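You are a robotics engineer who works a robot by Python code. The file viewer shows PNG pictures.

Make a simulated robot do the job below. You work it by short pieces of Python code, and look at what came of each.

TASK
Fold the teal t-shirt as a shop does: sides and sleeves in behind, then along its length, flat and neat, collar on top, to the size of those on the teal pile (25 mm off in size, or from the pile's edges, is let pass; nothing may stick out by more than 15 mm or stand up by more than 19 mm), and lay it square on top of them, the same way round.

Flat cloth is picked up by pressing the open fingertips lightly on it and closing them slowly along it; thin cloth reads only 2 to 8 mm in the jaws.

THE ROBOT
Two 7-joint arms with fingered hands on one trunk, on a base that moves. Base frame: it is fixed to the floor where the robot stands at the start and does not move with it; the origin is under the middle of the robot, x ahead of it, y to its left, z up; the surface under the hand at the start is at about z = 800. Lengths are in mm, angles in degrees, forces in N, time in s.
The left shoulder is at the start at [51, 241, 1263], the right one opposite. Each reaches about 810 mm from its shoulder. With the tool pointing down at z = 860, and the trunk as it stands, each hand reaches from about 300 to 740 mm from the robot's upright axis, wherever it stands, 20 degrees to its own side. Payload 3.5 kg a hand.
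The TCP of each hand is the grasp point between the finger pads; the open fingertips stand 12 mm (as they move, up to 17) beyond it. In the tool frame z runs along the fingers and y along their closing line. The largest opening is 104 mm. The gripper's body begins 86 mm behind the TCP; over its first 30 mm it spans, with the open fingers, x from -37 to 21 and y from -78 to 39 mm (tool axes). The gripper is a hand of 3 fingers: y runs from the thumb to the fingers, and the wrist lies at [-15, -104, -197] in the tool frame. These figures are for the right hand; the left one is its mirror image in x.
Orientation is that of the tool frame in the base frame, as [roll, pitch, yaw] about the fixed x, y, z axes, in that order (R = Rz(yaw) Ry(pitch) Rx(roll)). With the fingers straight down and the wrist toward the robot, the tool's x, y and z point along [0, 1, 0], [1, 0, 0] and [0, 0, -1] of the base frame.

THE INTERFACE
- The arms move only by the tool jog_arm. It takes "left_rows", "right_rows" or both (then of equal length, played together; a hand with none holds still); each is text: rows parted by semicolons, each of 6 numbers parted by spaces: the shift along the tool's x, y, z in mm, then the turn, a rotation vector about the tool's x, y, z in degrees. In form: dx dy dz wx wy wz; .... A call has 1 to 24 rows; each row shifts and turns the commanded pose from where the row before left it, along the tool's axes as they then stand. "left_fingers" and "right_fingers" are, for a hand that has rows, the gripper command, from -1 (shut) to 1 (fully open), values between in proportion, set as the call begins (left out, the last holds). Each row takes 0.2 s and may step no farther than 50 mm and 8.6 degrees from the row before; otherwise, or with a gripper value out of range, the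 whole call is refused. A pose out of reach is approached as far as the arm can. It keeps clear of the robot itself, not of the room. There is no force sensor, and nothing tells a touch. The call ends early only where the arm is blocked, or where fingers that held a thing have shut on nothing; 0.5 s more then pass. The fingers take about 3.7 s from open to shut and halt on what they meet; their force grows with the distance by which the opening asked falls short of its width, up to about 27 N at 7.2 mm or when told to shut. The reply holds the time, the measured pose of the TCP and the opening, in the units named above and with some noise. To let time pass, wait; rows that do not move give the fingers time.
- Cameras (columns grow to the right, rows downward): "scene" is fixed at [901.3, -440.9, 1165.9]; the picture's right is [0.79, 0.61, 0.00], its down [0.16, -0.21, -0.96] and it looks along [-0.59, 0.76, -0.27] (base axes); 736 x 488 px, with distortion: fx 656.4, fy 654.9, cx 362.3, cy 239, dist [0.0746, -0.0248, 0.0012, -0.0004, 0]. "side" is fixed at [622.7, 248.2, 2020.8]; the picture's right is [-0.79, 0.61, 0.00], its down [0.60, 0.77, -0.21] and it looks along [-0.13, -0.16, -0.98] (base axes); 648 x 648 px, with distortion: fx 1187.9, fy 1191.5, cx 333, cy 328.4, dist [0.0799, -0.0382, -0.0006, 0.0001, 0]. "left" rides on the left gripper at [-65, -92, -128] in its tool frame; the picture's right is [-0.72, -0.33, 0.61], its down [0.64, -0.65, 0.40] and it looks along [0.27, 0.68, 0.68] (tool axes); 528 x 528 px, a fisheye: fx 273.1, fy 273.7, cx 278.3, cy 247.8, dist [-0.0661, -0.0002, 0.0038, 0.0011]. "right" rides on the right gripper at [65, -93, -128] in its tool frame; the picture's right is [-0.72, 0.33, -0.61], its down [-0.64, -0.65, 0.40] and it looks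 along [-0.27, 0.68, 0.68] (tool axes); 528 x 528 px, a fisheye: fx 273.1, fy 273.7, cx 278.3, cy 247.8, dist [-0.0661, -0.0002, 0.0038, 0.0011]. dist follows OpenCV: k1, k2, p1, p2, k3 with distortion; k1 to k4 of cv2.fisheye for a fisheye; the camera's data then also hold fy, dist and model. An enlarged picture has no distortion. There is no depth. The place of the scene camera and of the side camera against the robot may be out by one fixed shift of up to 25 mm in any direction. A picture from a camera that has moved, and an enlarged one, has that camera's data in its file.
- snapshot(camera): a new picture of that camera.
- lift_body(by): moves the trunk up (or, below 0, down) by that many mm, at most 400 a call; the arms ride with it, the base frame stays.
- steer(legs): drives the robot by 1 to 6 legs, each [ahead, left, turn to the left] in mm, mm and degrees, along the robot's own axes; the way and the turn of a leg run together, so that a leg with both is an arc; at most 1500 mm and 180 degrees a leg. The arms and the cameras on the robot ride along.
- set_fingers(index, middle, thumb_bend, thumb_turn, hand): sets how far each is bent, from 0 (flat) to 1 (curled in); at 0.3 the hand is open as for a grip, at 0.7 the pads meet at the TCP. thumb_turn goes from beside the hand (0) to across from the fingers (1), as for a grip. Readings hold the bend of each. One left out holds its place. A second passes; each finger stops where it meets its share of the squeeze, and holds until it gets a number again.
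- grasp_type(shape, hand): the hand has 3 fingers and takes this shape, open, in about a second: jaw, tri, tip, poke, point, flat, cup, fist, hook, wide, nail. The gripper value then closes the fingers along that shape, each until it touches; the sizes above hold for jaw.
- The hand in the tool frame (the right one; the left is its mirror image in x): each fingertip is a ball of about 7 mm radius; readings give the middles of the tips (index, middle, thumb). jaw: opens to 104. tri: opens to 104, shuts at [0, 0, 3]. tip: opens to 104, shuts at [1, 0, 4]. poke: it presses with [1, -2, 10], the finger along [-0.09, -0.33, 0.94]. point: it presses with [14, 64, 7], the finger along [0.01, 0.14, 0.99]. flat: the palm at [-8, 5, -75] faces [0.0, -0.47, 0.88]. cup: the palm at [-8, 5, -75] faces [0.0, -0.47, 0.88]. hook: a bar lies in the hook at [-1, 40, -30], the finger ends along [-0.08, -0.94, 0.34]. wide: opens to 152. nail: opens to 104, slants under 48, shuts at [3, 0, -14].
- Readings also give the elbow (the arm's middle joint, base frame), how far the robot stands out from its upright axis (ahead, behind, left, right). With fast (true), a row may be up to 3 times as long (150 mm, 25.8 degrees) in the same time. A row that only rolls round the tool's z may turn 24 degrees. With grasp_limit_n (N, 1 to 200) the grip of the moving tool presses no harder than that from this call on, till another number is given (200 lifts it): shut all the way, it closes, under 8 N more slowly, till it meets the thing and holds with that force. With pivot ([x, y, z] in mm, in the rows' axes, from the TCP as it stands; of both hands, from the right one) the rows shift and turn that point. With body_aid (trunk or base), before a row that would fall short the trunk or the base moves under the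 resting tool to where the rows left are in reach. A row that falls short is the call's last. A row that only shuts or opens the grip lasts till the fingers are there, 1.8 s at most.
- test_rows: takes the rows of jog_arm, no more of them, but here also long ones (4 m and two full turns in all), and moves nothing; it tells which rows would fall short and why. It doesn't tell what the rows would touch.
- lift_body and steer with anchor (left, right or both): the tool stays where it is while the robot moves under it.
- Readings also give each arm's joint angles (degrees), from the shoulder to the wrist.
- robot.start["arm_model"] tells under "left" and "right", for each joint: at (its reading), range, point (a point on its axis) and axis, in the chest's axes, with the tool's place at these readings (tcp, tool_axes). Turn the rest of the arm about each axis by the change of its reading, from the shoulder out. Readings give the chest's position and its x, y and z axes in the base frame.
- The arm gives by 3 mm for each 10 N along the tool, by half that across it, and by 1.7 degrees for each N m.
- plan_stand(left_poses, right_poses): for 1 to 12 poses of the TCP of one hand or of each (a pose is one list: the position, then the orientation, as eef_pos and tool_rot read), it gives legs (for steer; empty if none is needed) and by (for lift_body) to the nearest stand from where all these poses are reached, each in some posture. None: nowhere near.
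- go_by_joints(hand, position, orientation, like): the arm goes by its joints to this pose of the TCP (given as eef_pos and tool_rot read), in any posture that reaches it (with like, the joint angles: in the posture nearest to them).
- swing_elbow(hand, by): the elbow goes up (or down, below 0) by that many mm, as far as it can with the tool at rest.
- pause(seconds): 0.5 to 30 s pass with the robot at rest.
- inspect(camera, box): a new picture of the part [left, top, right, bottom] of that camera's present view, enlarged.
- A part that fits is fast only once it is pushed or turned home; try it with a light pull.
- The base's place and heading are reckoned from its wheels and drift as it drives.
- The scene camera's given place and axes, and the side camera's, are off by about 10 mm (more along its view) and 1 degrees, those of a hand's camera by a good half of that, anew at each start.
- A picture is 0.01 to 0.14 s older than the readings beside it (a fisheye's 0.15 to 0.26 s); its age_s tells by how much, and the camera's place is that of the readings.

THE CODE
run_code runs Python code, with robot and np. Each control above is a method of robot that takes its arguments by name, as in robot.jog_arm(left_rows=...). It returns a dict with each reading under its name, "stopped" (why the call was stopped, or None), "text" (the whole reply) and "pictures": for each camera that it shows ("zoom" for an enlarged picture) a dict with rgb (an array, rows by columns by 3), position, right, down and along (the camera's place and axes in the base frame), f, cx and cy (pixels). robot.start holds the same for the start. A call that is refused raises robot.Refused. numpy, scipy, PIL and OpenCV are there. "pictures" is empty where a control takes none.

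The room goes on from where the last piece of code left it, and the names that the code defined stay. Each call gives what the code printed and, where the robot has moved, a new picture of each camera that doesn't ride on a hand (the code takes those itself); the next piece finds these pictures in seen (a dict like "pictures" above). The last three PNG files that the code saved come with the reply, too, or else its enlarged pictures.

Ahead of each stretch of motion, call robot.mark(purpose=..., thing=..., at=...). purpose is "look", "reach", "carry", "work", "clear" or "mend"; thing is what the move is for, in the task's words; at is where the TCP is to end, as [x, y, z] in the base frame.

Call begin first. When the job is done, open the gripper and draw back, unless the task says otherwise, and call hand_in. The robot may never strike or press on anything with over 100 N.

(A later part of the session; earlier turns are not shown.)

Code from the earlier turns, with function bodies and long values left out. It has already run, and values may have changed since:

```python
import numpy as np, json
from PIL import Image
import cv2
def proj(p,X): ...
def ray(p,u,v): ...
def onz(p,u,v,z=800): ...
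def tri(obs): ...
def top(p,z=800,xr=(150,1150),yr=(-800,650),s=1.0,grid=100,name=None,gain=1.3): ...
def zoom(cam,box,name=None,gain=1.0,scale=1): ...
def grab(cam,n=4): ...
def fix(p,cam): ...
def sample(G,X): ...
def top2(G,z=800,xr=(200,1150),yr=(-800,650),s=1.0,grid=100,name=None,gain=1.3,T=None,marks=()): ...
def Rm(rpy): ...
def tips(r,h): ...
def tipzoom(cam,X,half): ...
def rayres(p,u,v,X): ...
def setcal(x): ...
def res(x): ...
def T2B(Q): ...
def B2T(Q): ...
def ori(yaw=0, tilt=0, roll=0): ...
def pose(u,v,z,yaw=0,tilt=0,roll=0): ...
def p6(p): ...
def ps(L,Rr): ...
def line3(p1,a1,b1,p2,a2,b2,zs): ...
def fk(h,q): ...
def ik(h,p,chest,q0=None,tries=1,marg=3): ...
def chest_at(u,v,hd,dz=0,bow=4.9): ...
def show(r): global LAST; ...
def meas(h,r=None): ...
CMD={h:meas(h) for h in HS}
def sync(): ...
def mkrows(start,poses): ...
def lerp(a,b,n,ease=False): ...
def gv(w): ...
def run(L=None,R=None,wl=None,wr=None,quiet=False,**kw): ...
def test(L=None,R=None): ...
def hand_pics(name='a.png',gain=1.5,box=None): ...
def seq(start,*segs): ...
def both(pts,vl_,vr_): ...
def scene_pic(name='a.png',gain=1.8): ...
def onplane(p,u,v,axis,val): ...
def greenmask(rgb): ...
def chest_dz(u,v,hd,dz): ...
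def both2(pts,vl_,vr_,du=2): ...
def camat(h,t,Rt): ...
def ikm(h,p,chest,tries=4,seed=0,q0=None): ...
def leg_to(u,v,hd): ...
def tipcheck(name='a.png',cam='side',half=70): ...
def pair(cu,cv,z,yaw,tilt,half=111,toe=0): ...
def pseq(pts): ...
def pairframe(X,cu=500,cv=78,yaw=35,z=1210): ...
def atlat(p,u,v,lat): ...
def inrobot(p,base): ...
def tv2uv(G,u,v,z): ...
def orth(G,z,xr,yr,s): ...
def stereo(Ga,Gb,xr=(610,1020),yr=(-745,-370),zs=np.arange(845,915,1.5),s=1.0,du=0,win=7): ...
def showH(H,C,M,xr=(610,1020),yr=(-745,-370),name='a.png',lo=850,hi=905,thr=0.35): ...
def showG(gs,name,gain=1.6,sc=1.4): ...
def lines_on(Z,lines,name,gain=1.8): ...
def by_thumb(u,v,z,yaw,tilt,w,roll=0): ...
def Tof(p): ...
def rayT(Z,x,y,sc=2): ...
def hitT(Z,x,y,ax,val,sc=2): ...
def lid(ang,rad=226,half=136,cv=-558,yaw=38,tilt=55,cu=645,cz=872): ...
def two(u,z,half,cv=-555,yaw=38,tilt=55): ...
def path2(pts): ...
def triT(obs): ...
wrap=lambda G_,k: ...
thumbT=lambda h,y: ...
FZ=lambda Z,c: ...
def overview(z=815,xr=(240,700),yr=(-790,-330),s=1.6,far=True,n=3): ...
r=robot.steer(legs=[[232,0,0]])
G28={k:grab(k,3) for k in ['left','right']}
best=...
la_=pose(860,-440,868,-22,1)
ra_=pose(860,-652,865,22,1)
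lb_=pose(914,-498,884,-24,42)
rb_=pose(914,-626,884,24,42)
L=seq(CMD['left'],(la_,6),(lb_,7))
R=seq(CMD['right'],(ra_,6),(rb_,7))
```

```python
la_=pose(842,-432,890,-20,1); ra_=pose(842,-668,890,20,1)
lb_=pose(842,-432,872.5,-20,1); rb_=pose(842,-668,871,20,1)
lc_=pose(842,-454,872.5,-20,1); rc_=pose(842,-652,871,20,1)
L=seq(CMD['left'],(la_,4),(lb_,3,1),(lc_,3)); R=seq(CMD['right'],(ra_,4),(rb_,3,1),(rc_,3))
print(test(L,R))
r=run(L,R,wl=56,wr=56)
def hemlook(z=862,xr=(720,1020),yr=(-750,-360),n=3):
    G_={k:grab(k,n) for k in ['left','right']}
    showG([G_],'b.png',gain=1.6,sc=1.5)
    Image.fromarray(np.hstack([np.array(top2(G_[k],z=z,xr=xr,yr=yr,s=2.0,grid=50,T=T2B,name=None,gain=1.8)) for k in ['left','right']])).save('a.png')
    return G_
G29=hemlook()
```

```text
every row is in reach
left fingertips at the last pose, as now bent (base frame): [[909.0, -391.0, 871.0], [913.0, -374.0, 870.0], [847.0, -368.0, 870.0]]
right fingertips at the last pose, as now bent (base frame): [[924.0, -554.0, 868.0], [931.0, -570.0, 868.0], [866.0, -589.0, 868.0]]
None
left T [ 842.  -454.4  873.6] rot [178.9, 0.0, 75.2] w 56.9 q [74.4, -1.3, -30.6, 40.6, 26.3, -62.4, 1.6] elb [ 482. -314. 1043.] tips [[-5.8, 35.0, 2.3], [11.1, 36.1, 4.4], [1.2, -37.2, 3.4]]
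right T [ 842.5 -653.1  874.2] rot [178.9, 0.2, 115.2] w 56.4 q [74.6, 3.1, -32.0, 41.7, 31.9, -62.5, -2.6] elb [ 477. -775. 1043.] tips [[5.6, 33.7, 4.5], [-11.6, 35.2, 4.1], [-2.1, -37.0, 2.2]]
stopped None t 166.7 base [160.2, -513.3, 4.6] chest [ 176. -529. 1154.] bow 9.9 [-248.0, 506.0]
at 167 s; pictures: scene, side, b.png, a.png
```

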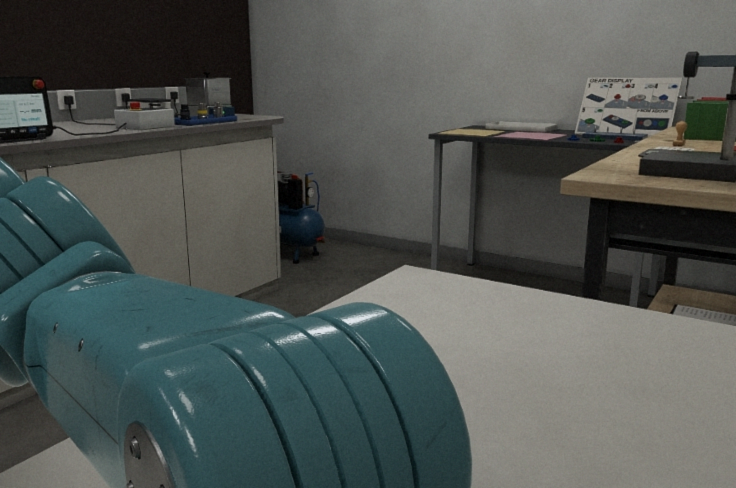

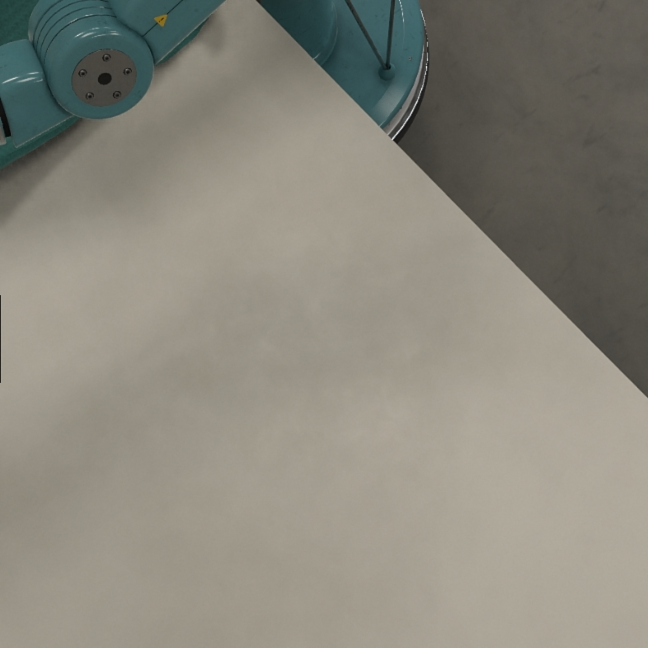

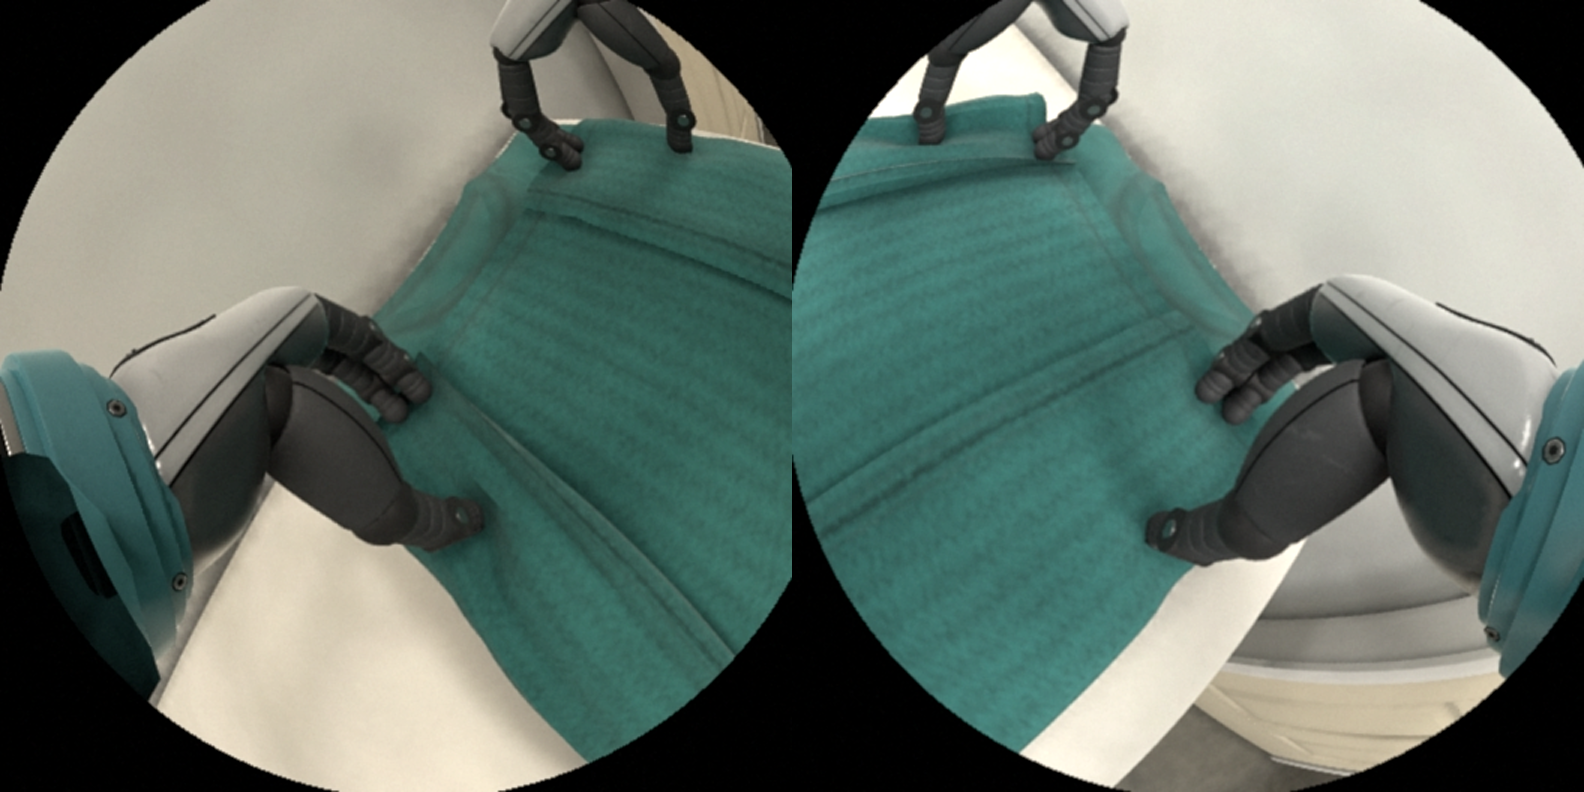

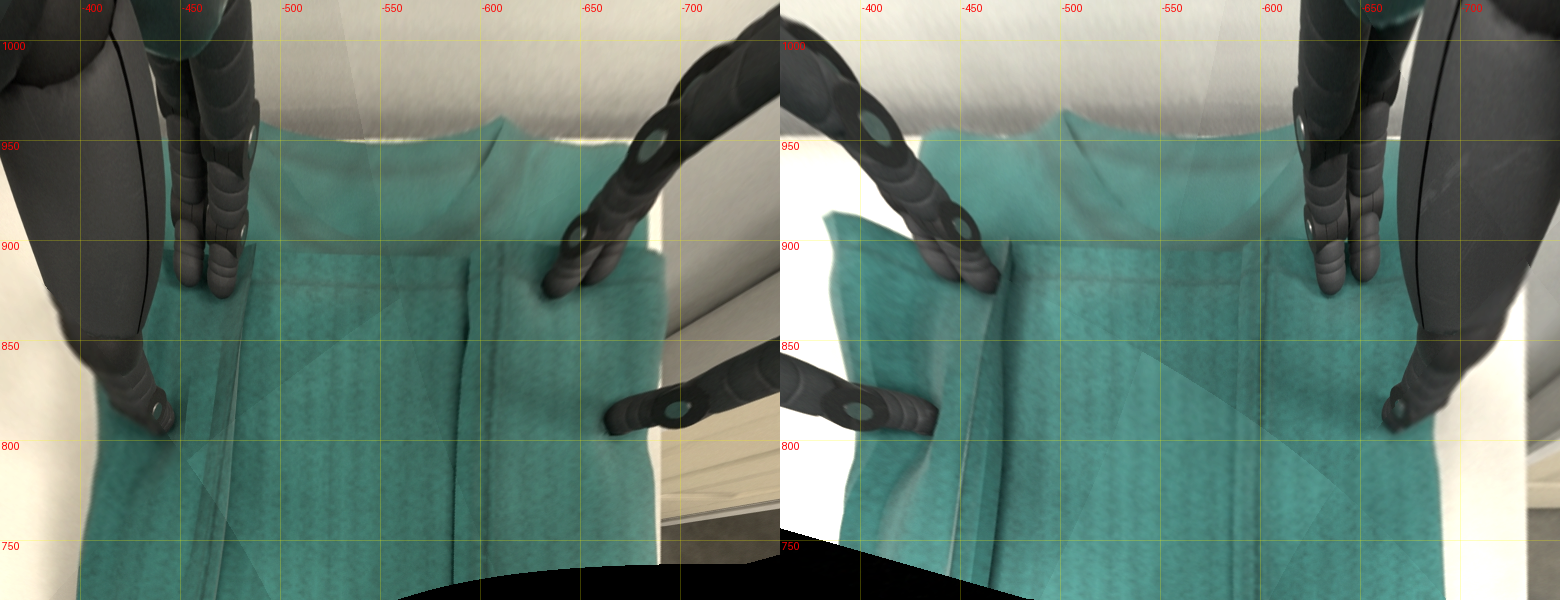

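```python
def ortho(G_,k,z,xr,yr,s=2.0):
    us=np.arange(xr[1],xr[0],-1/s); vs=np.arange(yr[1],yr[0],-1/s)
    U,V=np.meshgrid(us,vs,indexing='ij'); Q=np.stack([U,V,np.full_like(U,z)],-1)
    Qb=T2B(Q.reshape(-1,3)).reshape(Q.shape)
    return sample(G_[k],Qb).astype(np.float32)
def track(Ga,Gb,k,za,zb,c,half=(35,30),rng=(90,50)):
    a=ortho(Ga,k,za,(c[0]-half[0],c[0]+half[0]),(c[1]-half[1],c[1]+half[1]))[...,1]
    b=ortho(Gb,k,zb,(c[0]-half[0]-rng[0],c[0]+half[0]+rng[0]),(c[1]-half[1]-rng[1],c[1]+half[1]+rng[1]))[...,1]
    f=lambda x:(cv2.GaussianBlur(x,(0,0),1.5)-cv2.GaussianBlur(x,(0,0),7))/(cv2.GaussianBlur(x,(0,0),7)+5)
    m=cv2.matchTemplate(f(b),f(a),cv2.TM_CCOEFF_NORMED); i,j=np.unravel_index(np.argmax(m),m.shape)
    return (rng[0]-i/2, rng[1]-j/2, round(float(m.max()),2))
for k in ['left','right']:
    print(k,[track(G28,G29,k,861,861,c,rng=(20,30)) for c in [(840,-535),(790,-535)]])
```

```text
left [(np.float64(-2.0), np.float64(-0.5), 0.78), (np.float64(-1.5), np.float64(-0.5), 0.89)]
right [(np.float64(-1.5), np.float64(0.5), 0.79), (np.float64(-2.5), np.float64(0.5), 0.84)]
at 167 s; pictures: none, as the robot has not moved
```

```python
ld_=pose(842,-492,873,-20,1); rd_=pose(842,-643,873,20,1)
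L=seq(CMD['left'],(ld_,5)); R=seq(CMD['right'],(rd_,5))
r=run(L,R)
G30=hemlook()
for k in ['left','right']:
    print(k,[track(G28,G30,k,861,861,c,half=(30,18),rng=(20,30)) for c in [(840,-556),(790,-556)]])
```

```text
left T [ 842.1 -491.9  874.6] rot [178.9, 0.0, 75.1] w 56.6 q [79.6, -4.3, -42.3, 32.7, 33.5, -57.3, 7.0] elb [ 487. -334. 1067.] tips [[-6.1, 35.5, 4.5], [10.3, 34.5, 3.3], [-0.1, -36.5, 3.0]]
right T [ 842.  -643.5  874.8] rot [179.0, 0.0, 115.2] w 42.2 q [74.9, 2.1, -32.3, 41.0, 31.4, -62.2, -1.7] elb [ 478. -769. 1045.] tips [[6.0, 26.1, 3.9], [-10.6, 26.7, 4.7], [-1.5, -32.2, 2.8]]
stopped None t 169.3 base [160.2, -513.3, 4.6] chest [ 176. -529. 1154.] bow 9.9 [-248.0, 506.0]
left [(np.float64(-3.0), np.float64(0.0), 0.59), (np.float64(-3.0), np.float64(0.0), 0.79)]
right [(np.float64(-9.0), np.float64(12.5), 0.63), (np.float64(-4.0), np.float64(1.0), 0.74)]
at 169 s; pictures: scene, side, b.png, a.png
```

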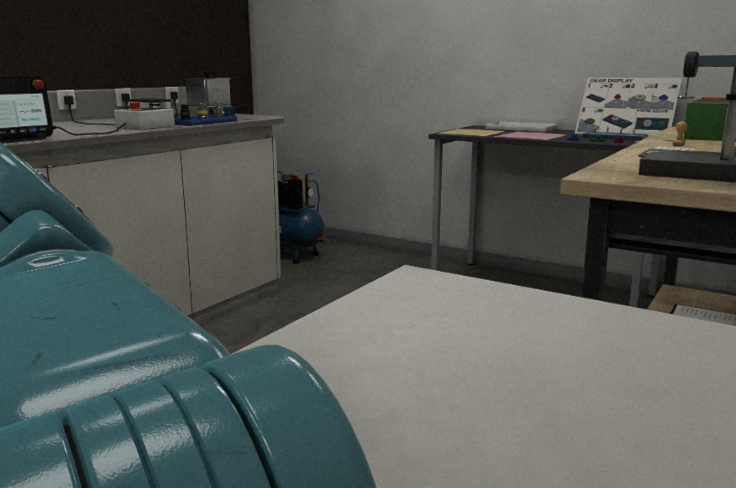

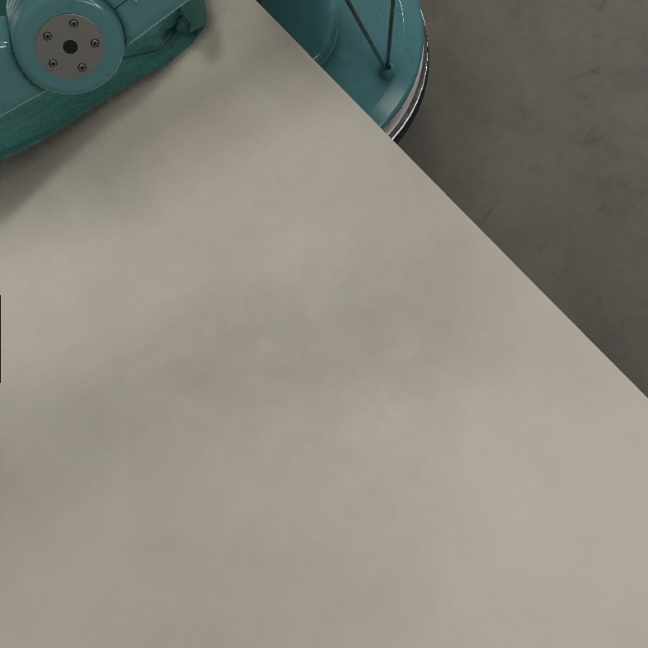

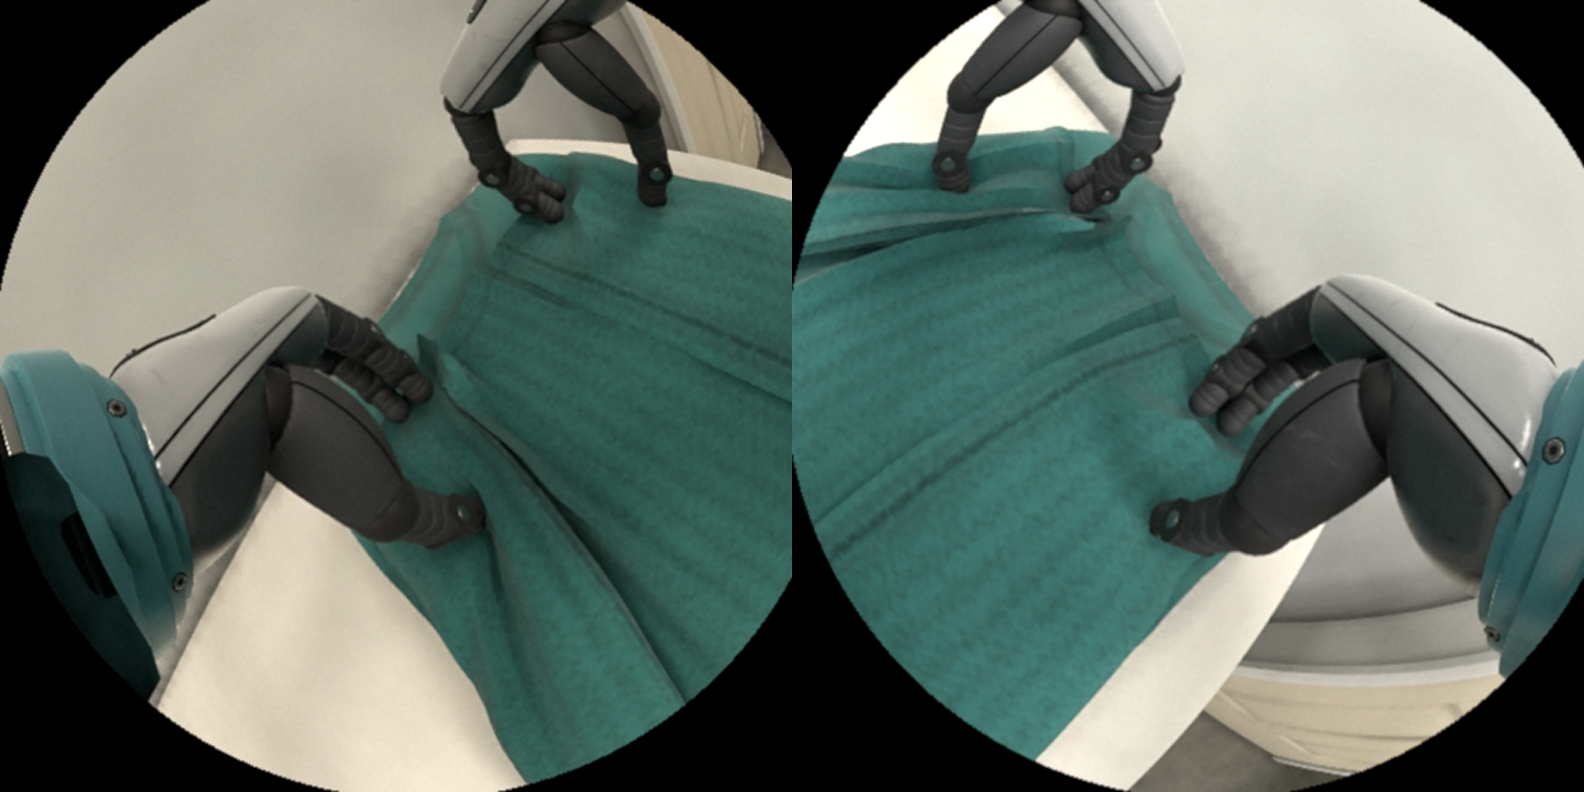

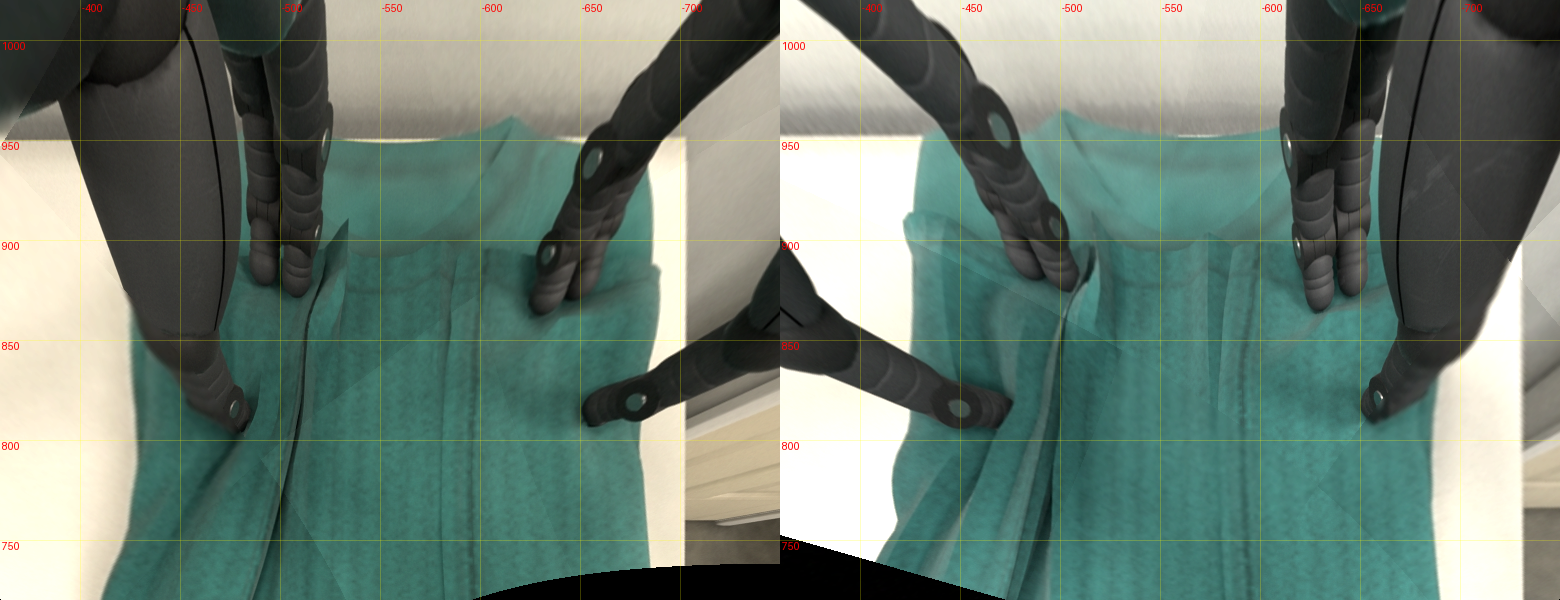

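```python
L=seq(CMD['left'],(ld_,10)); R=seq(CMD['right'],(rd_,10))
r=run(L,R,wl=0,wr=0,quiet=True)
le_=pose(850,-492,884,-20,8); re_=pose(850,-643,884,20,8)
lf_=pose(886,-492,886,-20,24); rf_=pose(886,-643,886,20,24)
L=seq(CMD['left'],(le_,2),(lf_,4)); R=seq(CMD['right'],(re_,2),(rf_,4))
print(test(L,R))
r=run(L,R)
G31=hemlook()
```

```text
every row is in reach
left fingertips at the last pose, as now bent (base frame): [[924.0, -419.0, 884.0], [932.0, -400.0, 884.0], [914.0, -407.0, 877.0]]
right fingertips at the last pose, as now bent (base frame): [[945.0, -553.0, 887.0], [952.0, -567.0, 887.0], [934.0, -562.0, 882.0]]
None
left T [ 885.7 -491.8  886.8] rot [156.1, -0.2, 75.3] w 0.0 q [71.1, 3.1, -46.4, 45.9, 25.9, -35.3, 16.9] elb [ 473. -297. 1023.] tips [[-9.7, -2.3, 2.8], [11.6, 0.4, 2.5], [0.5, -13.4, 4.4]]
right T [ 884.8 -643.7  886. ] rot [155.9, -0.1, 115.2] w 6.5 q [65.3, 5.9, -29.3, 50.5, 30.9, -38.9, -3.7] elb [ 456. -790. 1001.] tips [[5.5, 7.3, 2.6], [-11.6, 7.1, 2.7], [0.9, -6.7, 0.9]]
stopped None t 176.2 base [160.2, -513.3, 4.6] chest [ 177. -529. 1155.] bow 9.9 [-248.0, 506.0]
at 176 s; pictures: scene, side, b.png, a.png
```

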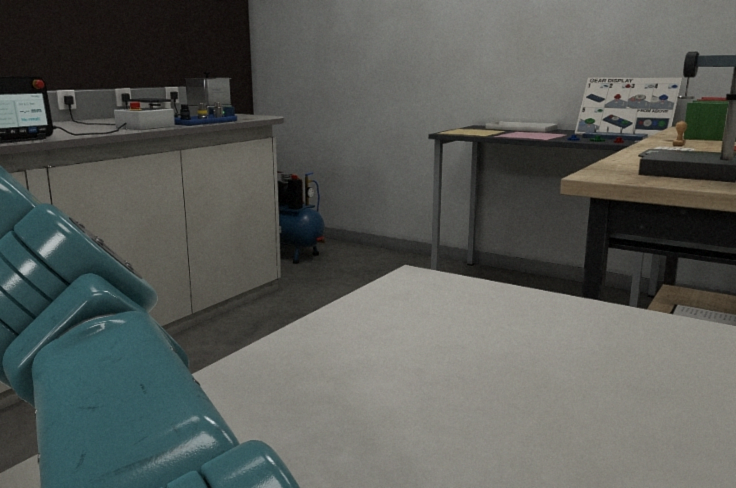

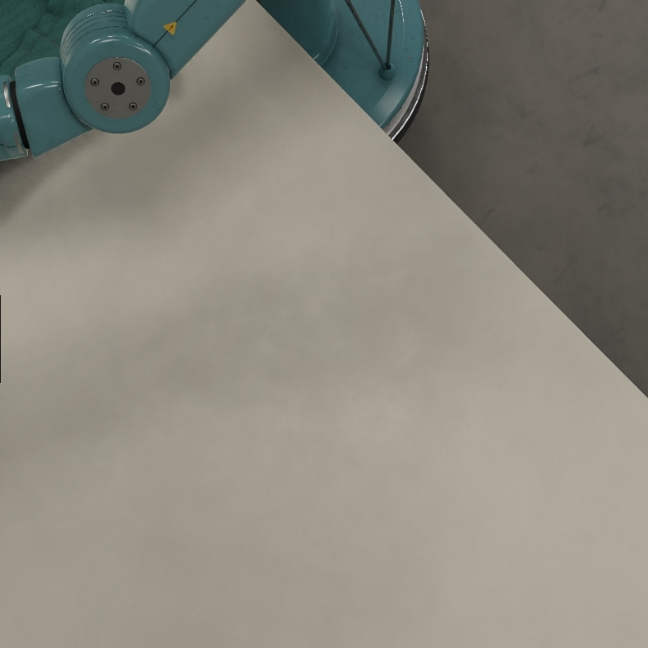

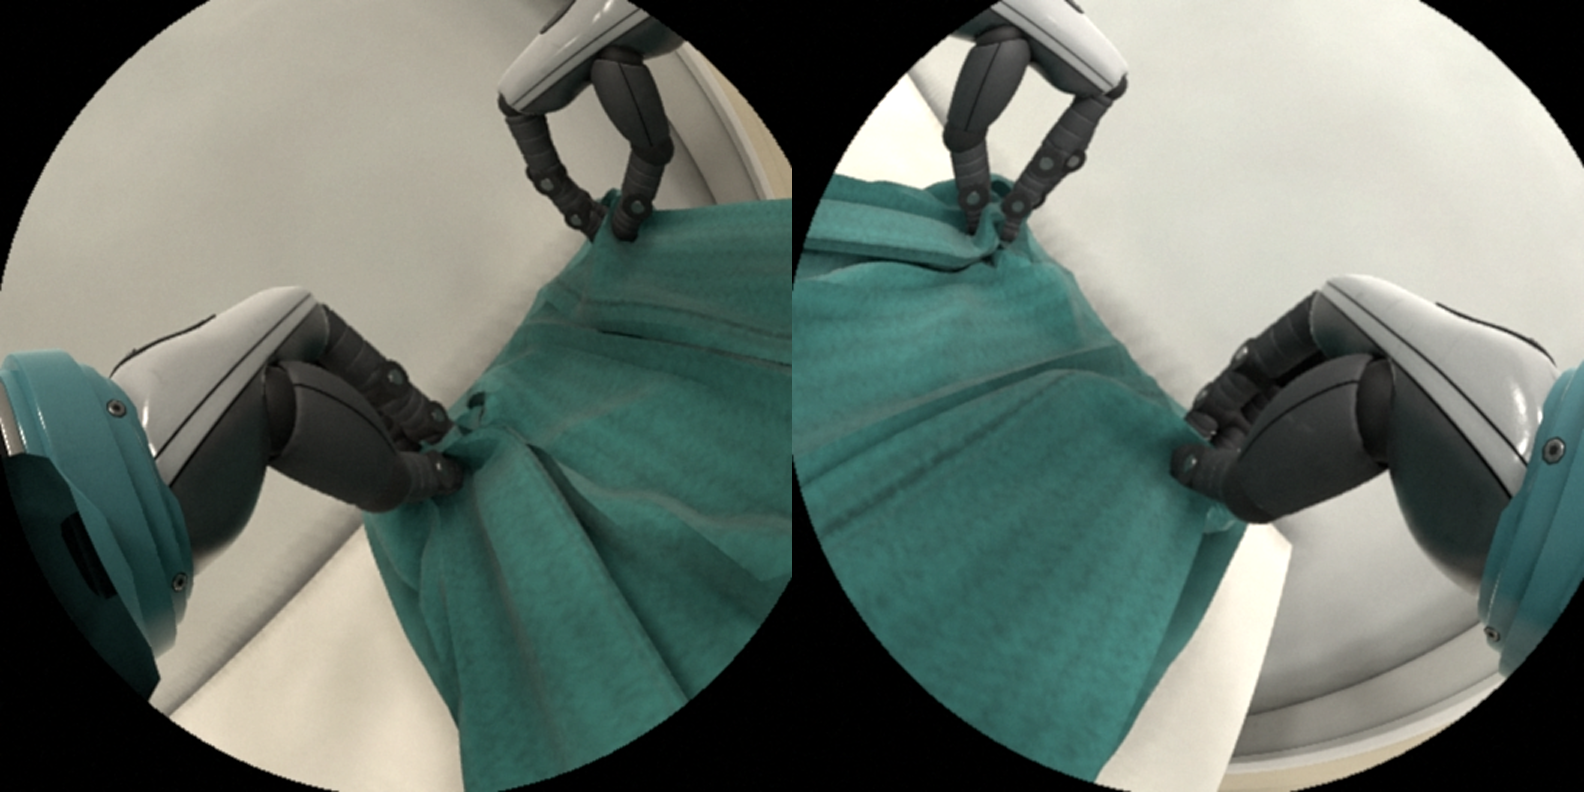

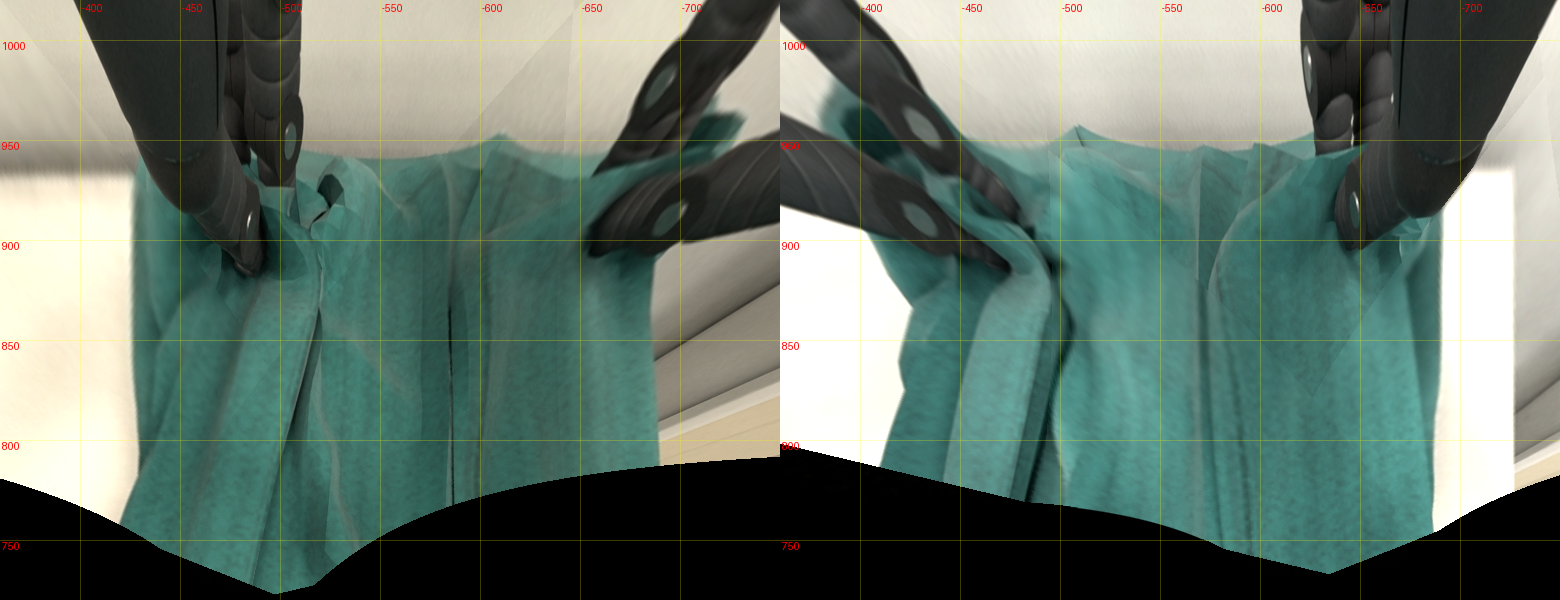

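```python
Zl=zoom('left',[280,110,480,310],'p1.png',gain=2.0,scale=2)
Zr=zoom('right',[70,110,290,330],'p2.png',gain=1.9,scale=2)
Zs=zoom('side',[0,0,260,260],'p3.png',gain=1.8,scale=2)
```

```text
at 176 s; pictures: p1.png, p2.png, p3.png
```

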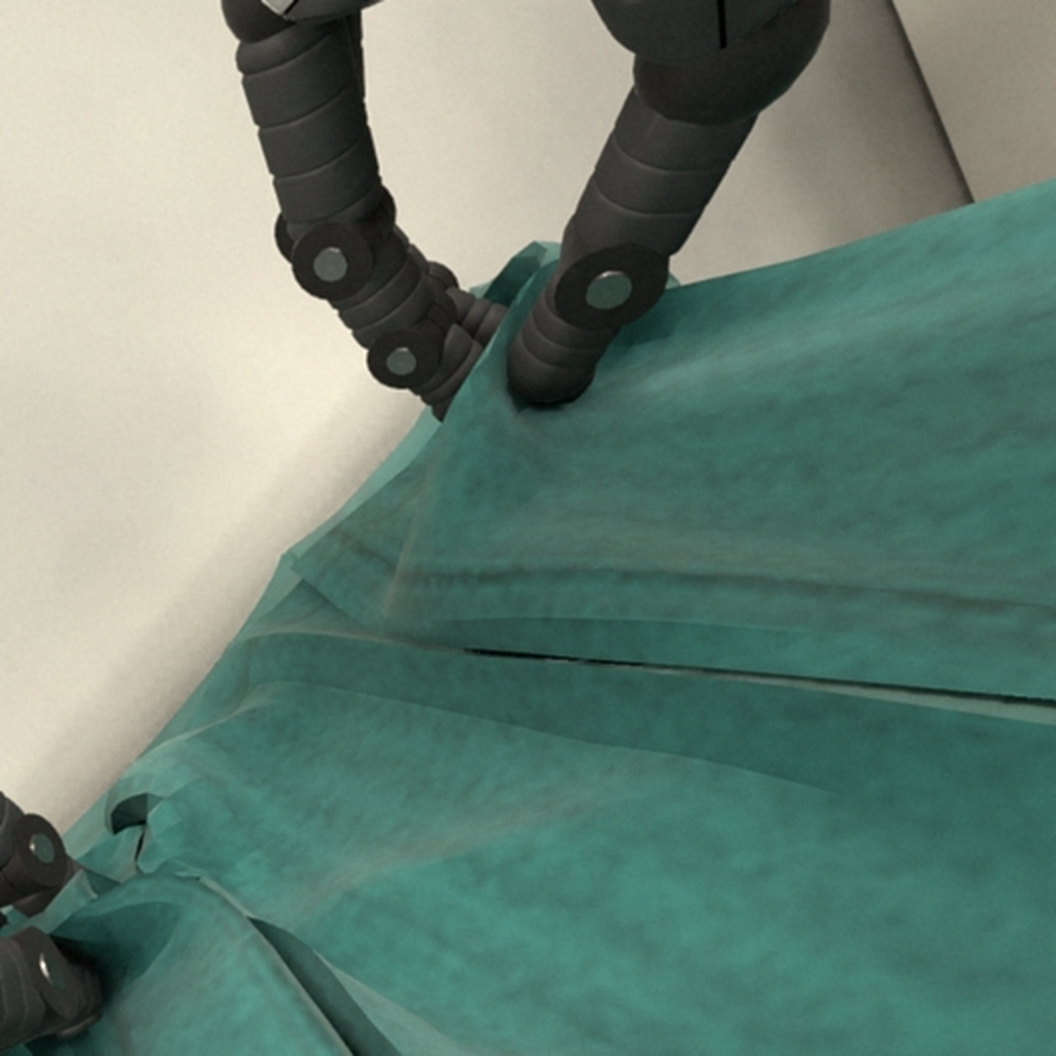

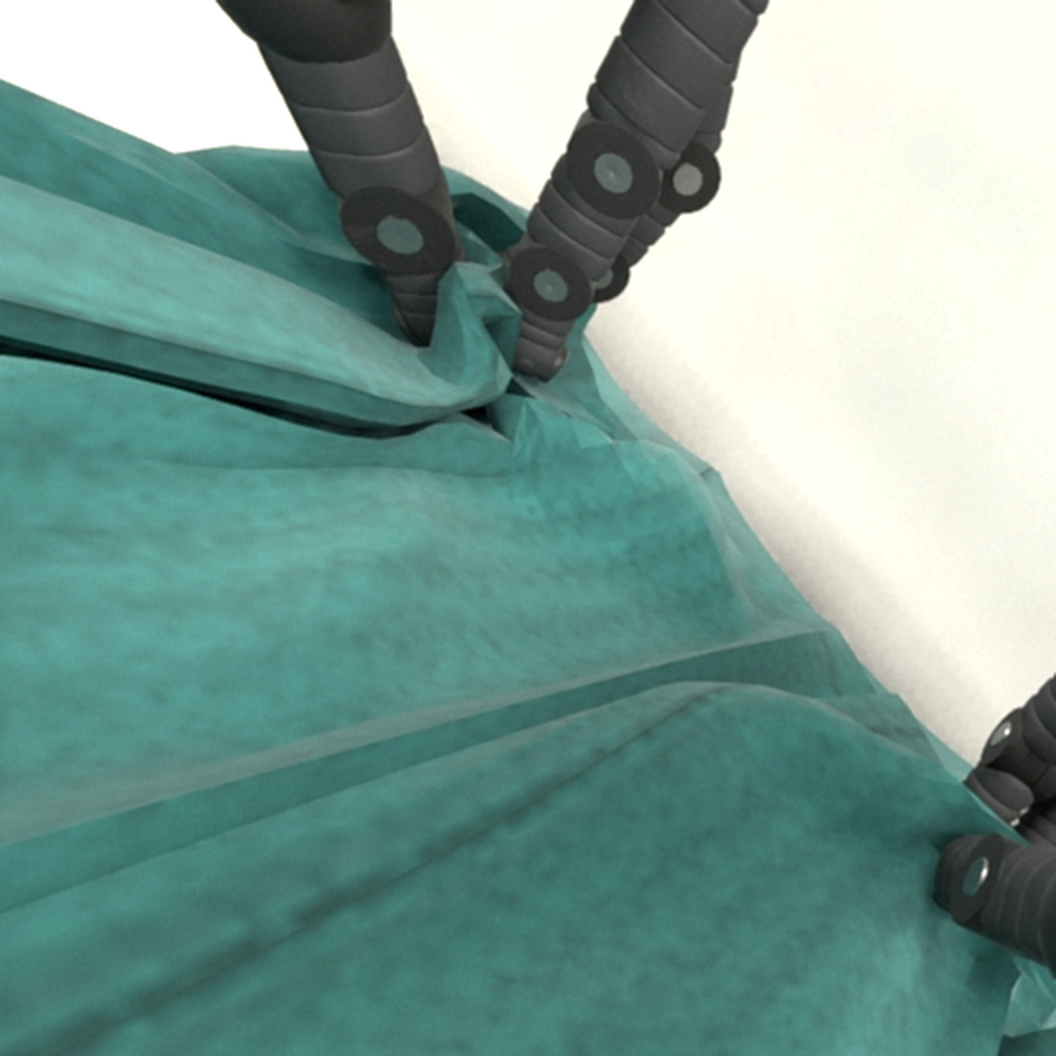

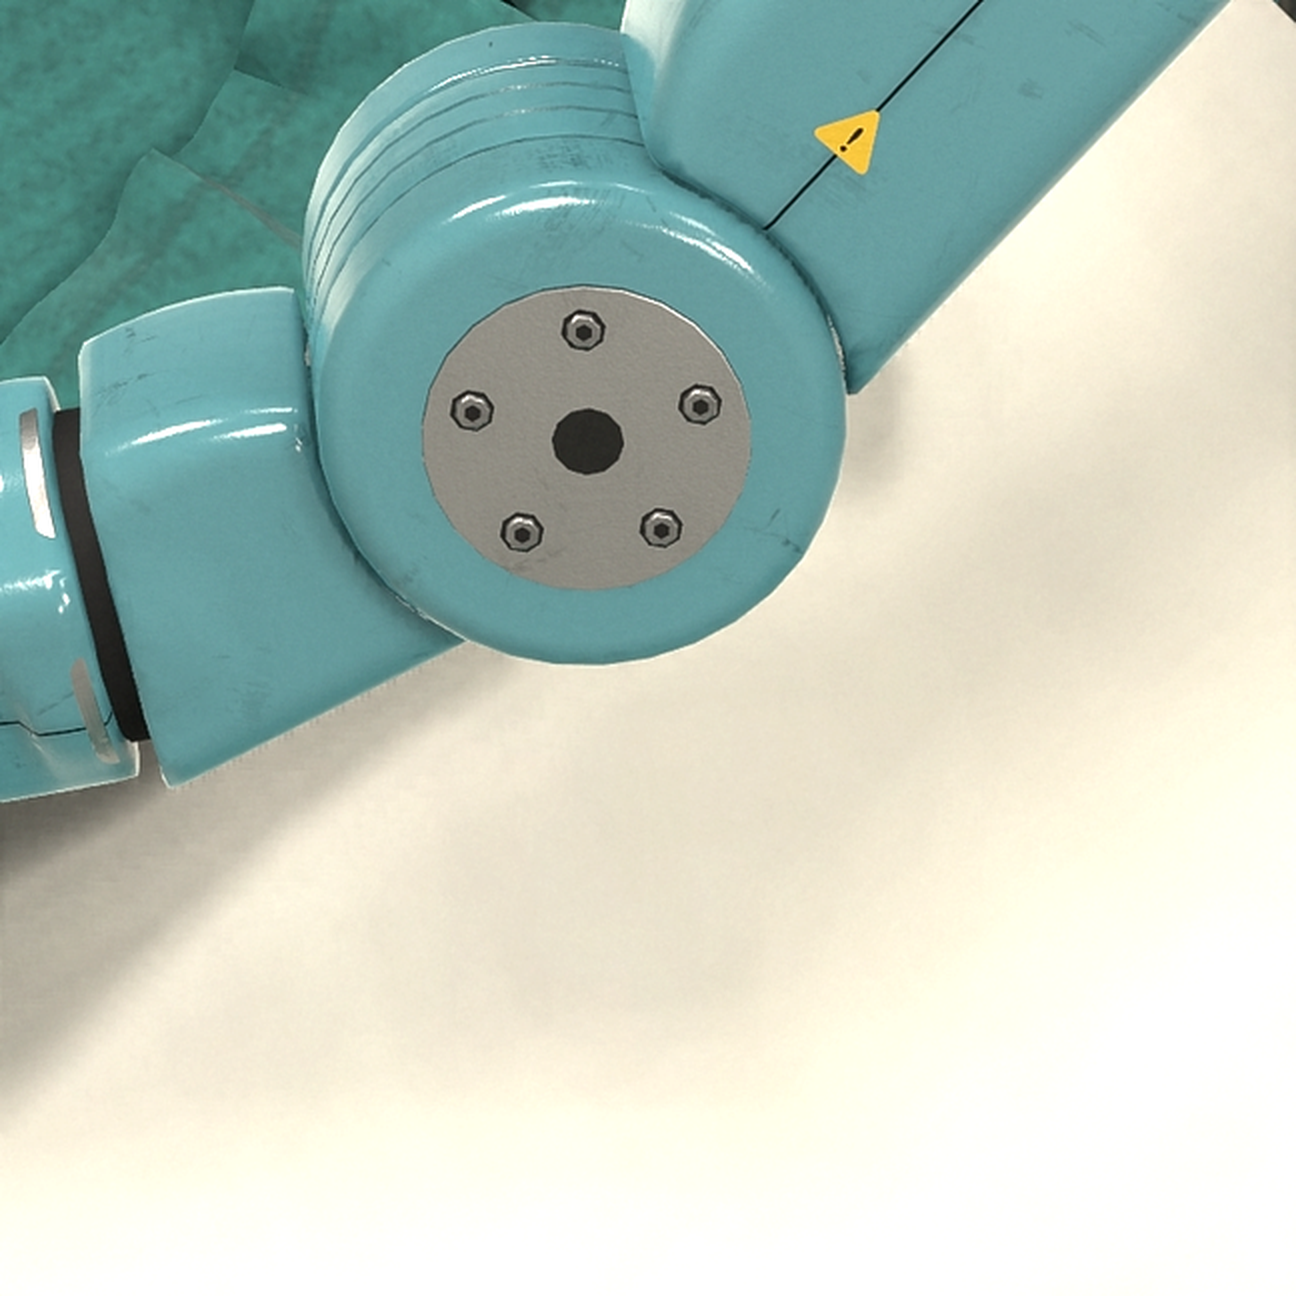

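```python
lg_=by_thumb(877,-484,873,-20,24,4); rg_=by_thumb(879,-650,873,20,24,2)
lh_=by_thumb(877,-484,873,-20,24,44); rh_=by_thumb(879,-650,873,20,24,44)
L=seq(CMD['left'],(lg_,2)); R=seq(CMD['right'],(rg_,2))
r=run(L,R,quiet=True)
li_=pose(880,-478,925,-20,22); ri_=pose(880,-655,925,20,22)
lj_=pose(770,-430,950,-14,6); rj_=pose(770,-690,950,14,6)
L=seq(CMD['left'],(lh_,7),(li_,2),(lj_,5,1)); R=seq(CMD['right'],(rh_,7),(ri_,2),(rj_,5,1))
print(test(L,R))
r=run(L,R,wl=44,wr=44)
G32=hemlook(xr=(660,1020))
```

```text
every row is in reach
left fingertips at the last pose, as now bent (base frame): [[802.0, -368.0, 947.0], [808.0, -348.0, 947.0], [792.0, -356.0, 945.0]]
right fingertips at the last pose, as now bent (base frame): [[834.0, -611.0, 948.0], [840.0, -626.0, 948.0], [822.0, -619.0, 948.0]]
None
left T [ 769.1 -430.   949.8] rot [173.9, 0.1, 81.2] w 44.9 q [69.2, 18.7, -44.5, 86.4, 32.1, -80.5, 29.6] elb [ 462. -214. 1020.] tips [[-5.7, 28.5, 4.5], [10.7, 28.5, 4.5], [-0.2, -30.3, 2.7]]
right T [ 768.6 -690.2  949.7] rot [173.8, 0.3, 109.3] w 43.9 q [62.1, 17.2, -29.2, 87.5, 28.6, -83.8, 15.3] elb [ 439. -849.  992.] tips [[5.7, 28.9, 4.1], [-11.1, 29.5, 4.4], [0.3, -31.4, 3.0]]
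stopped None t 180.2 base [160.1, -513.3, 4.6] chest [ 177. -529. 1155.] bow 9.9 [-248.0, 506.0]
at 180 s; pictures: scene, side, b.png, a.png
```

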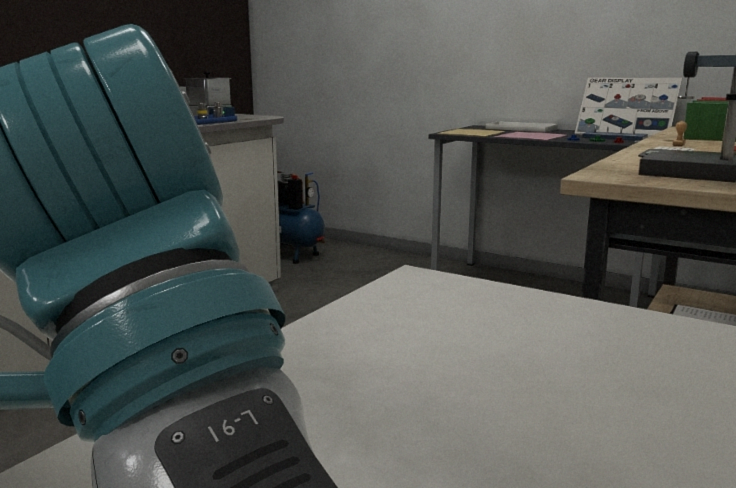

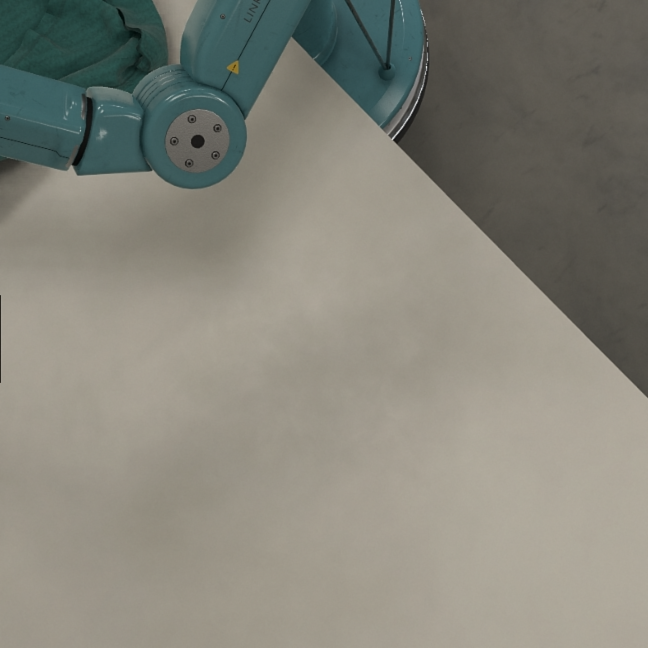

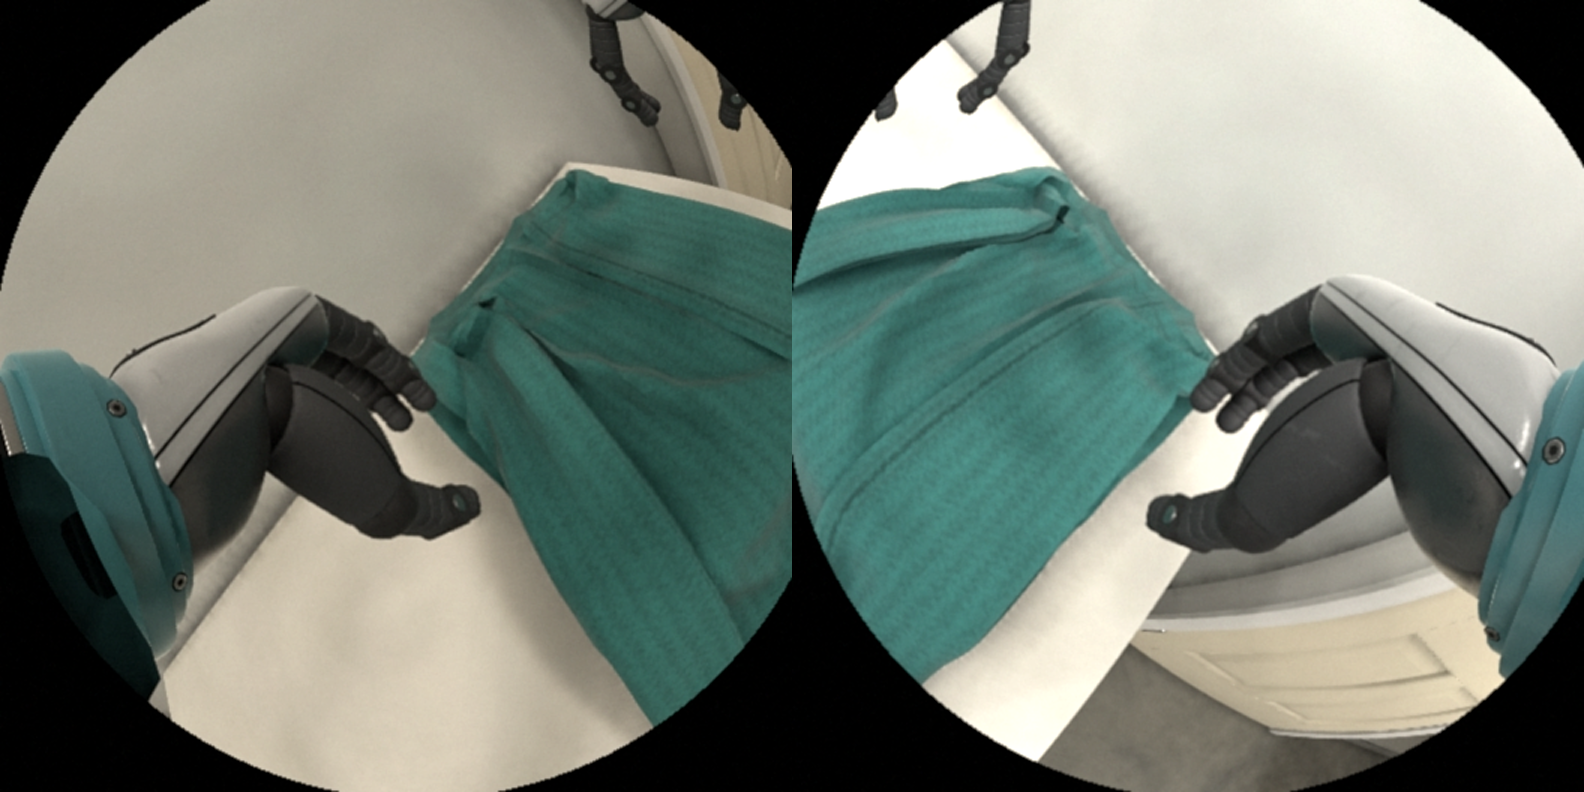

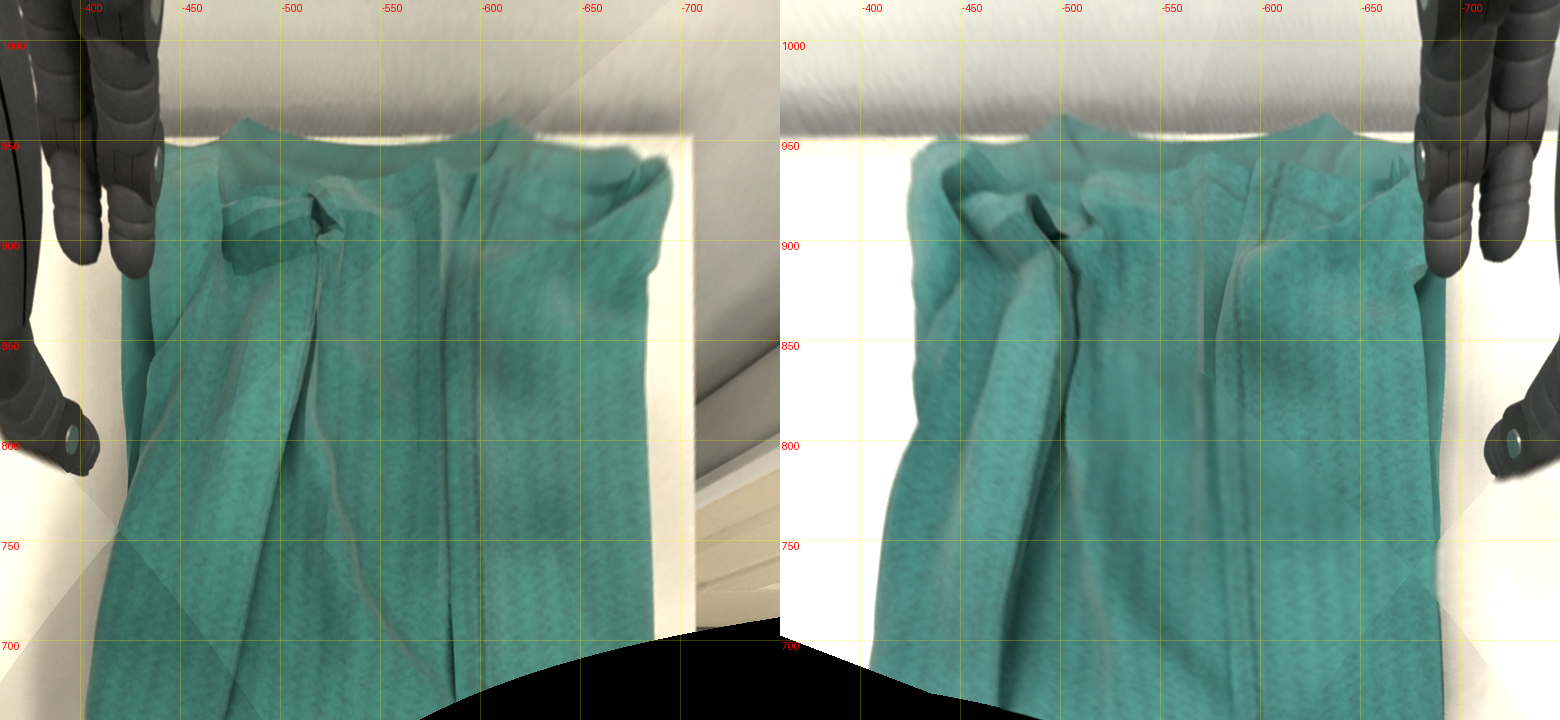

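```python
Zl=zoom('left',[265,160,415,310],'p1.png',gain=2.1,scale=2)
Zr=zoom('right',[100,90,220,210],'p2.png',gain=1.9,scale=2)
best=None
for du in (0,2,3):
    H,C,M=stereo(G32['left'],G32['right'],xr=(720,1000),yr=(-730,-380),zs=np.arange(840,900,1.0),du=du)
    s_=float(np.nanmean(C[M>0])); print(du,round(s_,3))
    if best is None or s_>best[0]: best=(s_,H,C,M)
showH(*best[1:],xr=(720,1000),yr=(-730,-380),name='p3.png',lo=845,hi=895)
```

```text
0 0.607
2 0.586
3 0.557
at 180 s; pictures: p1.png, p2.png, p3.png
```

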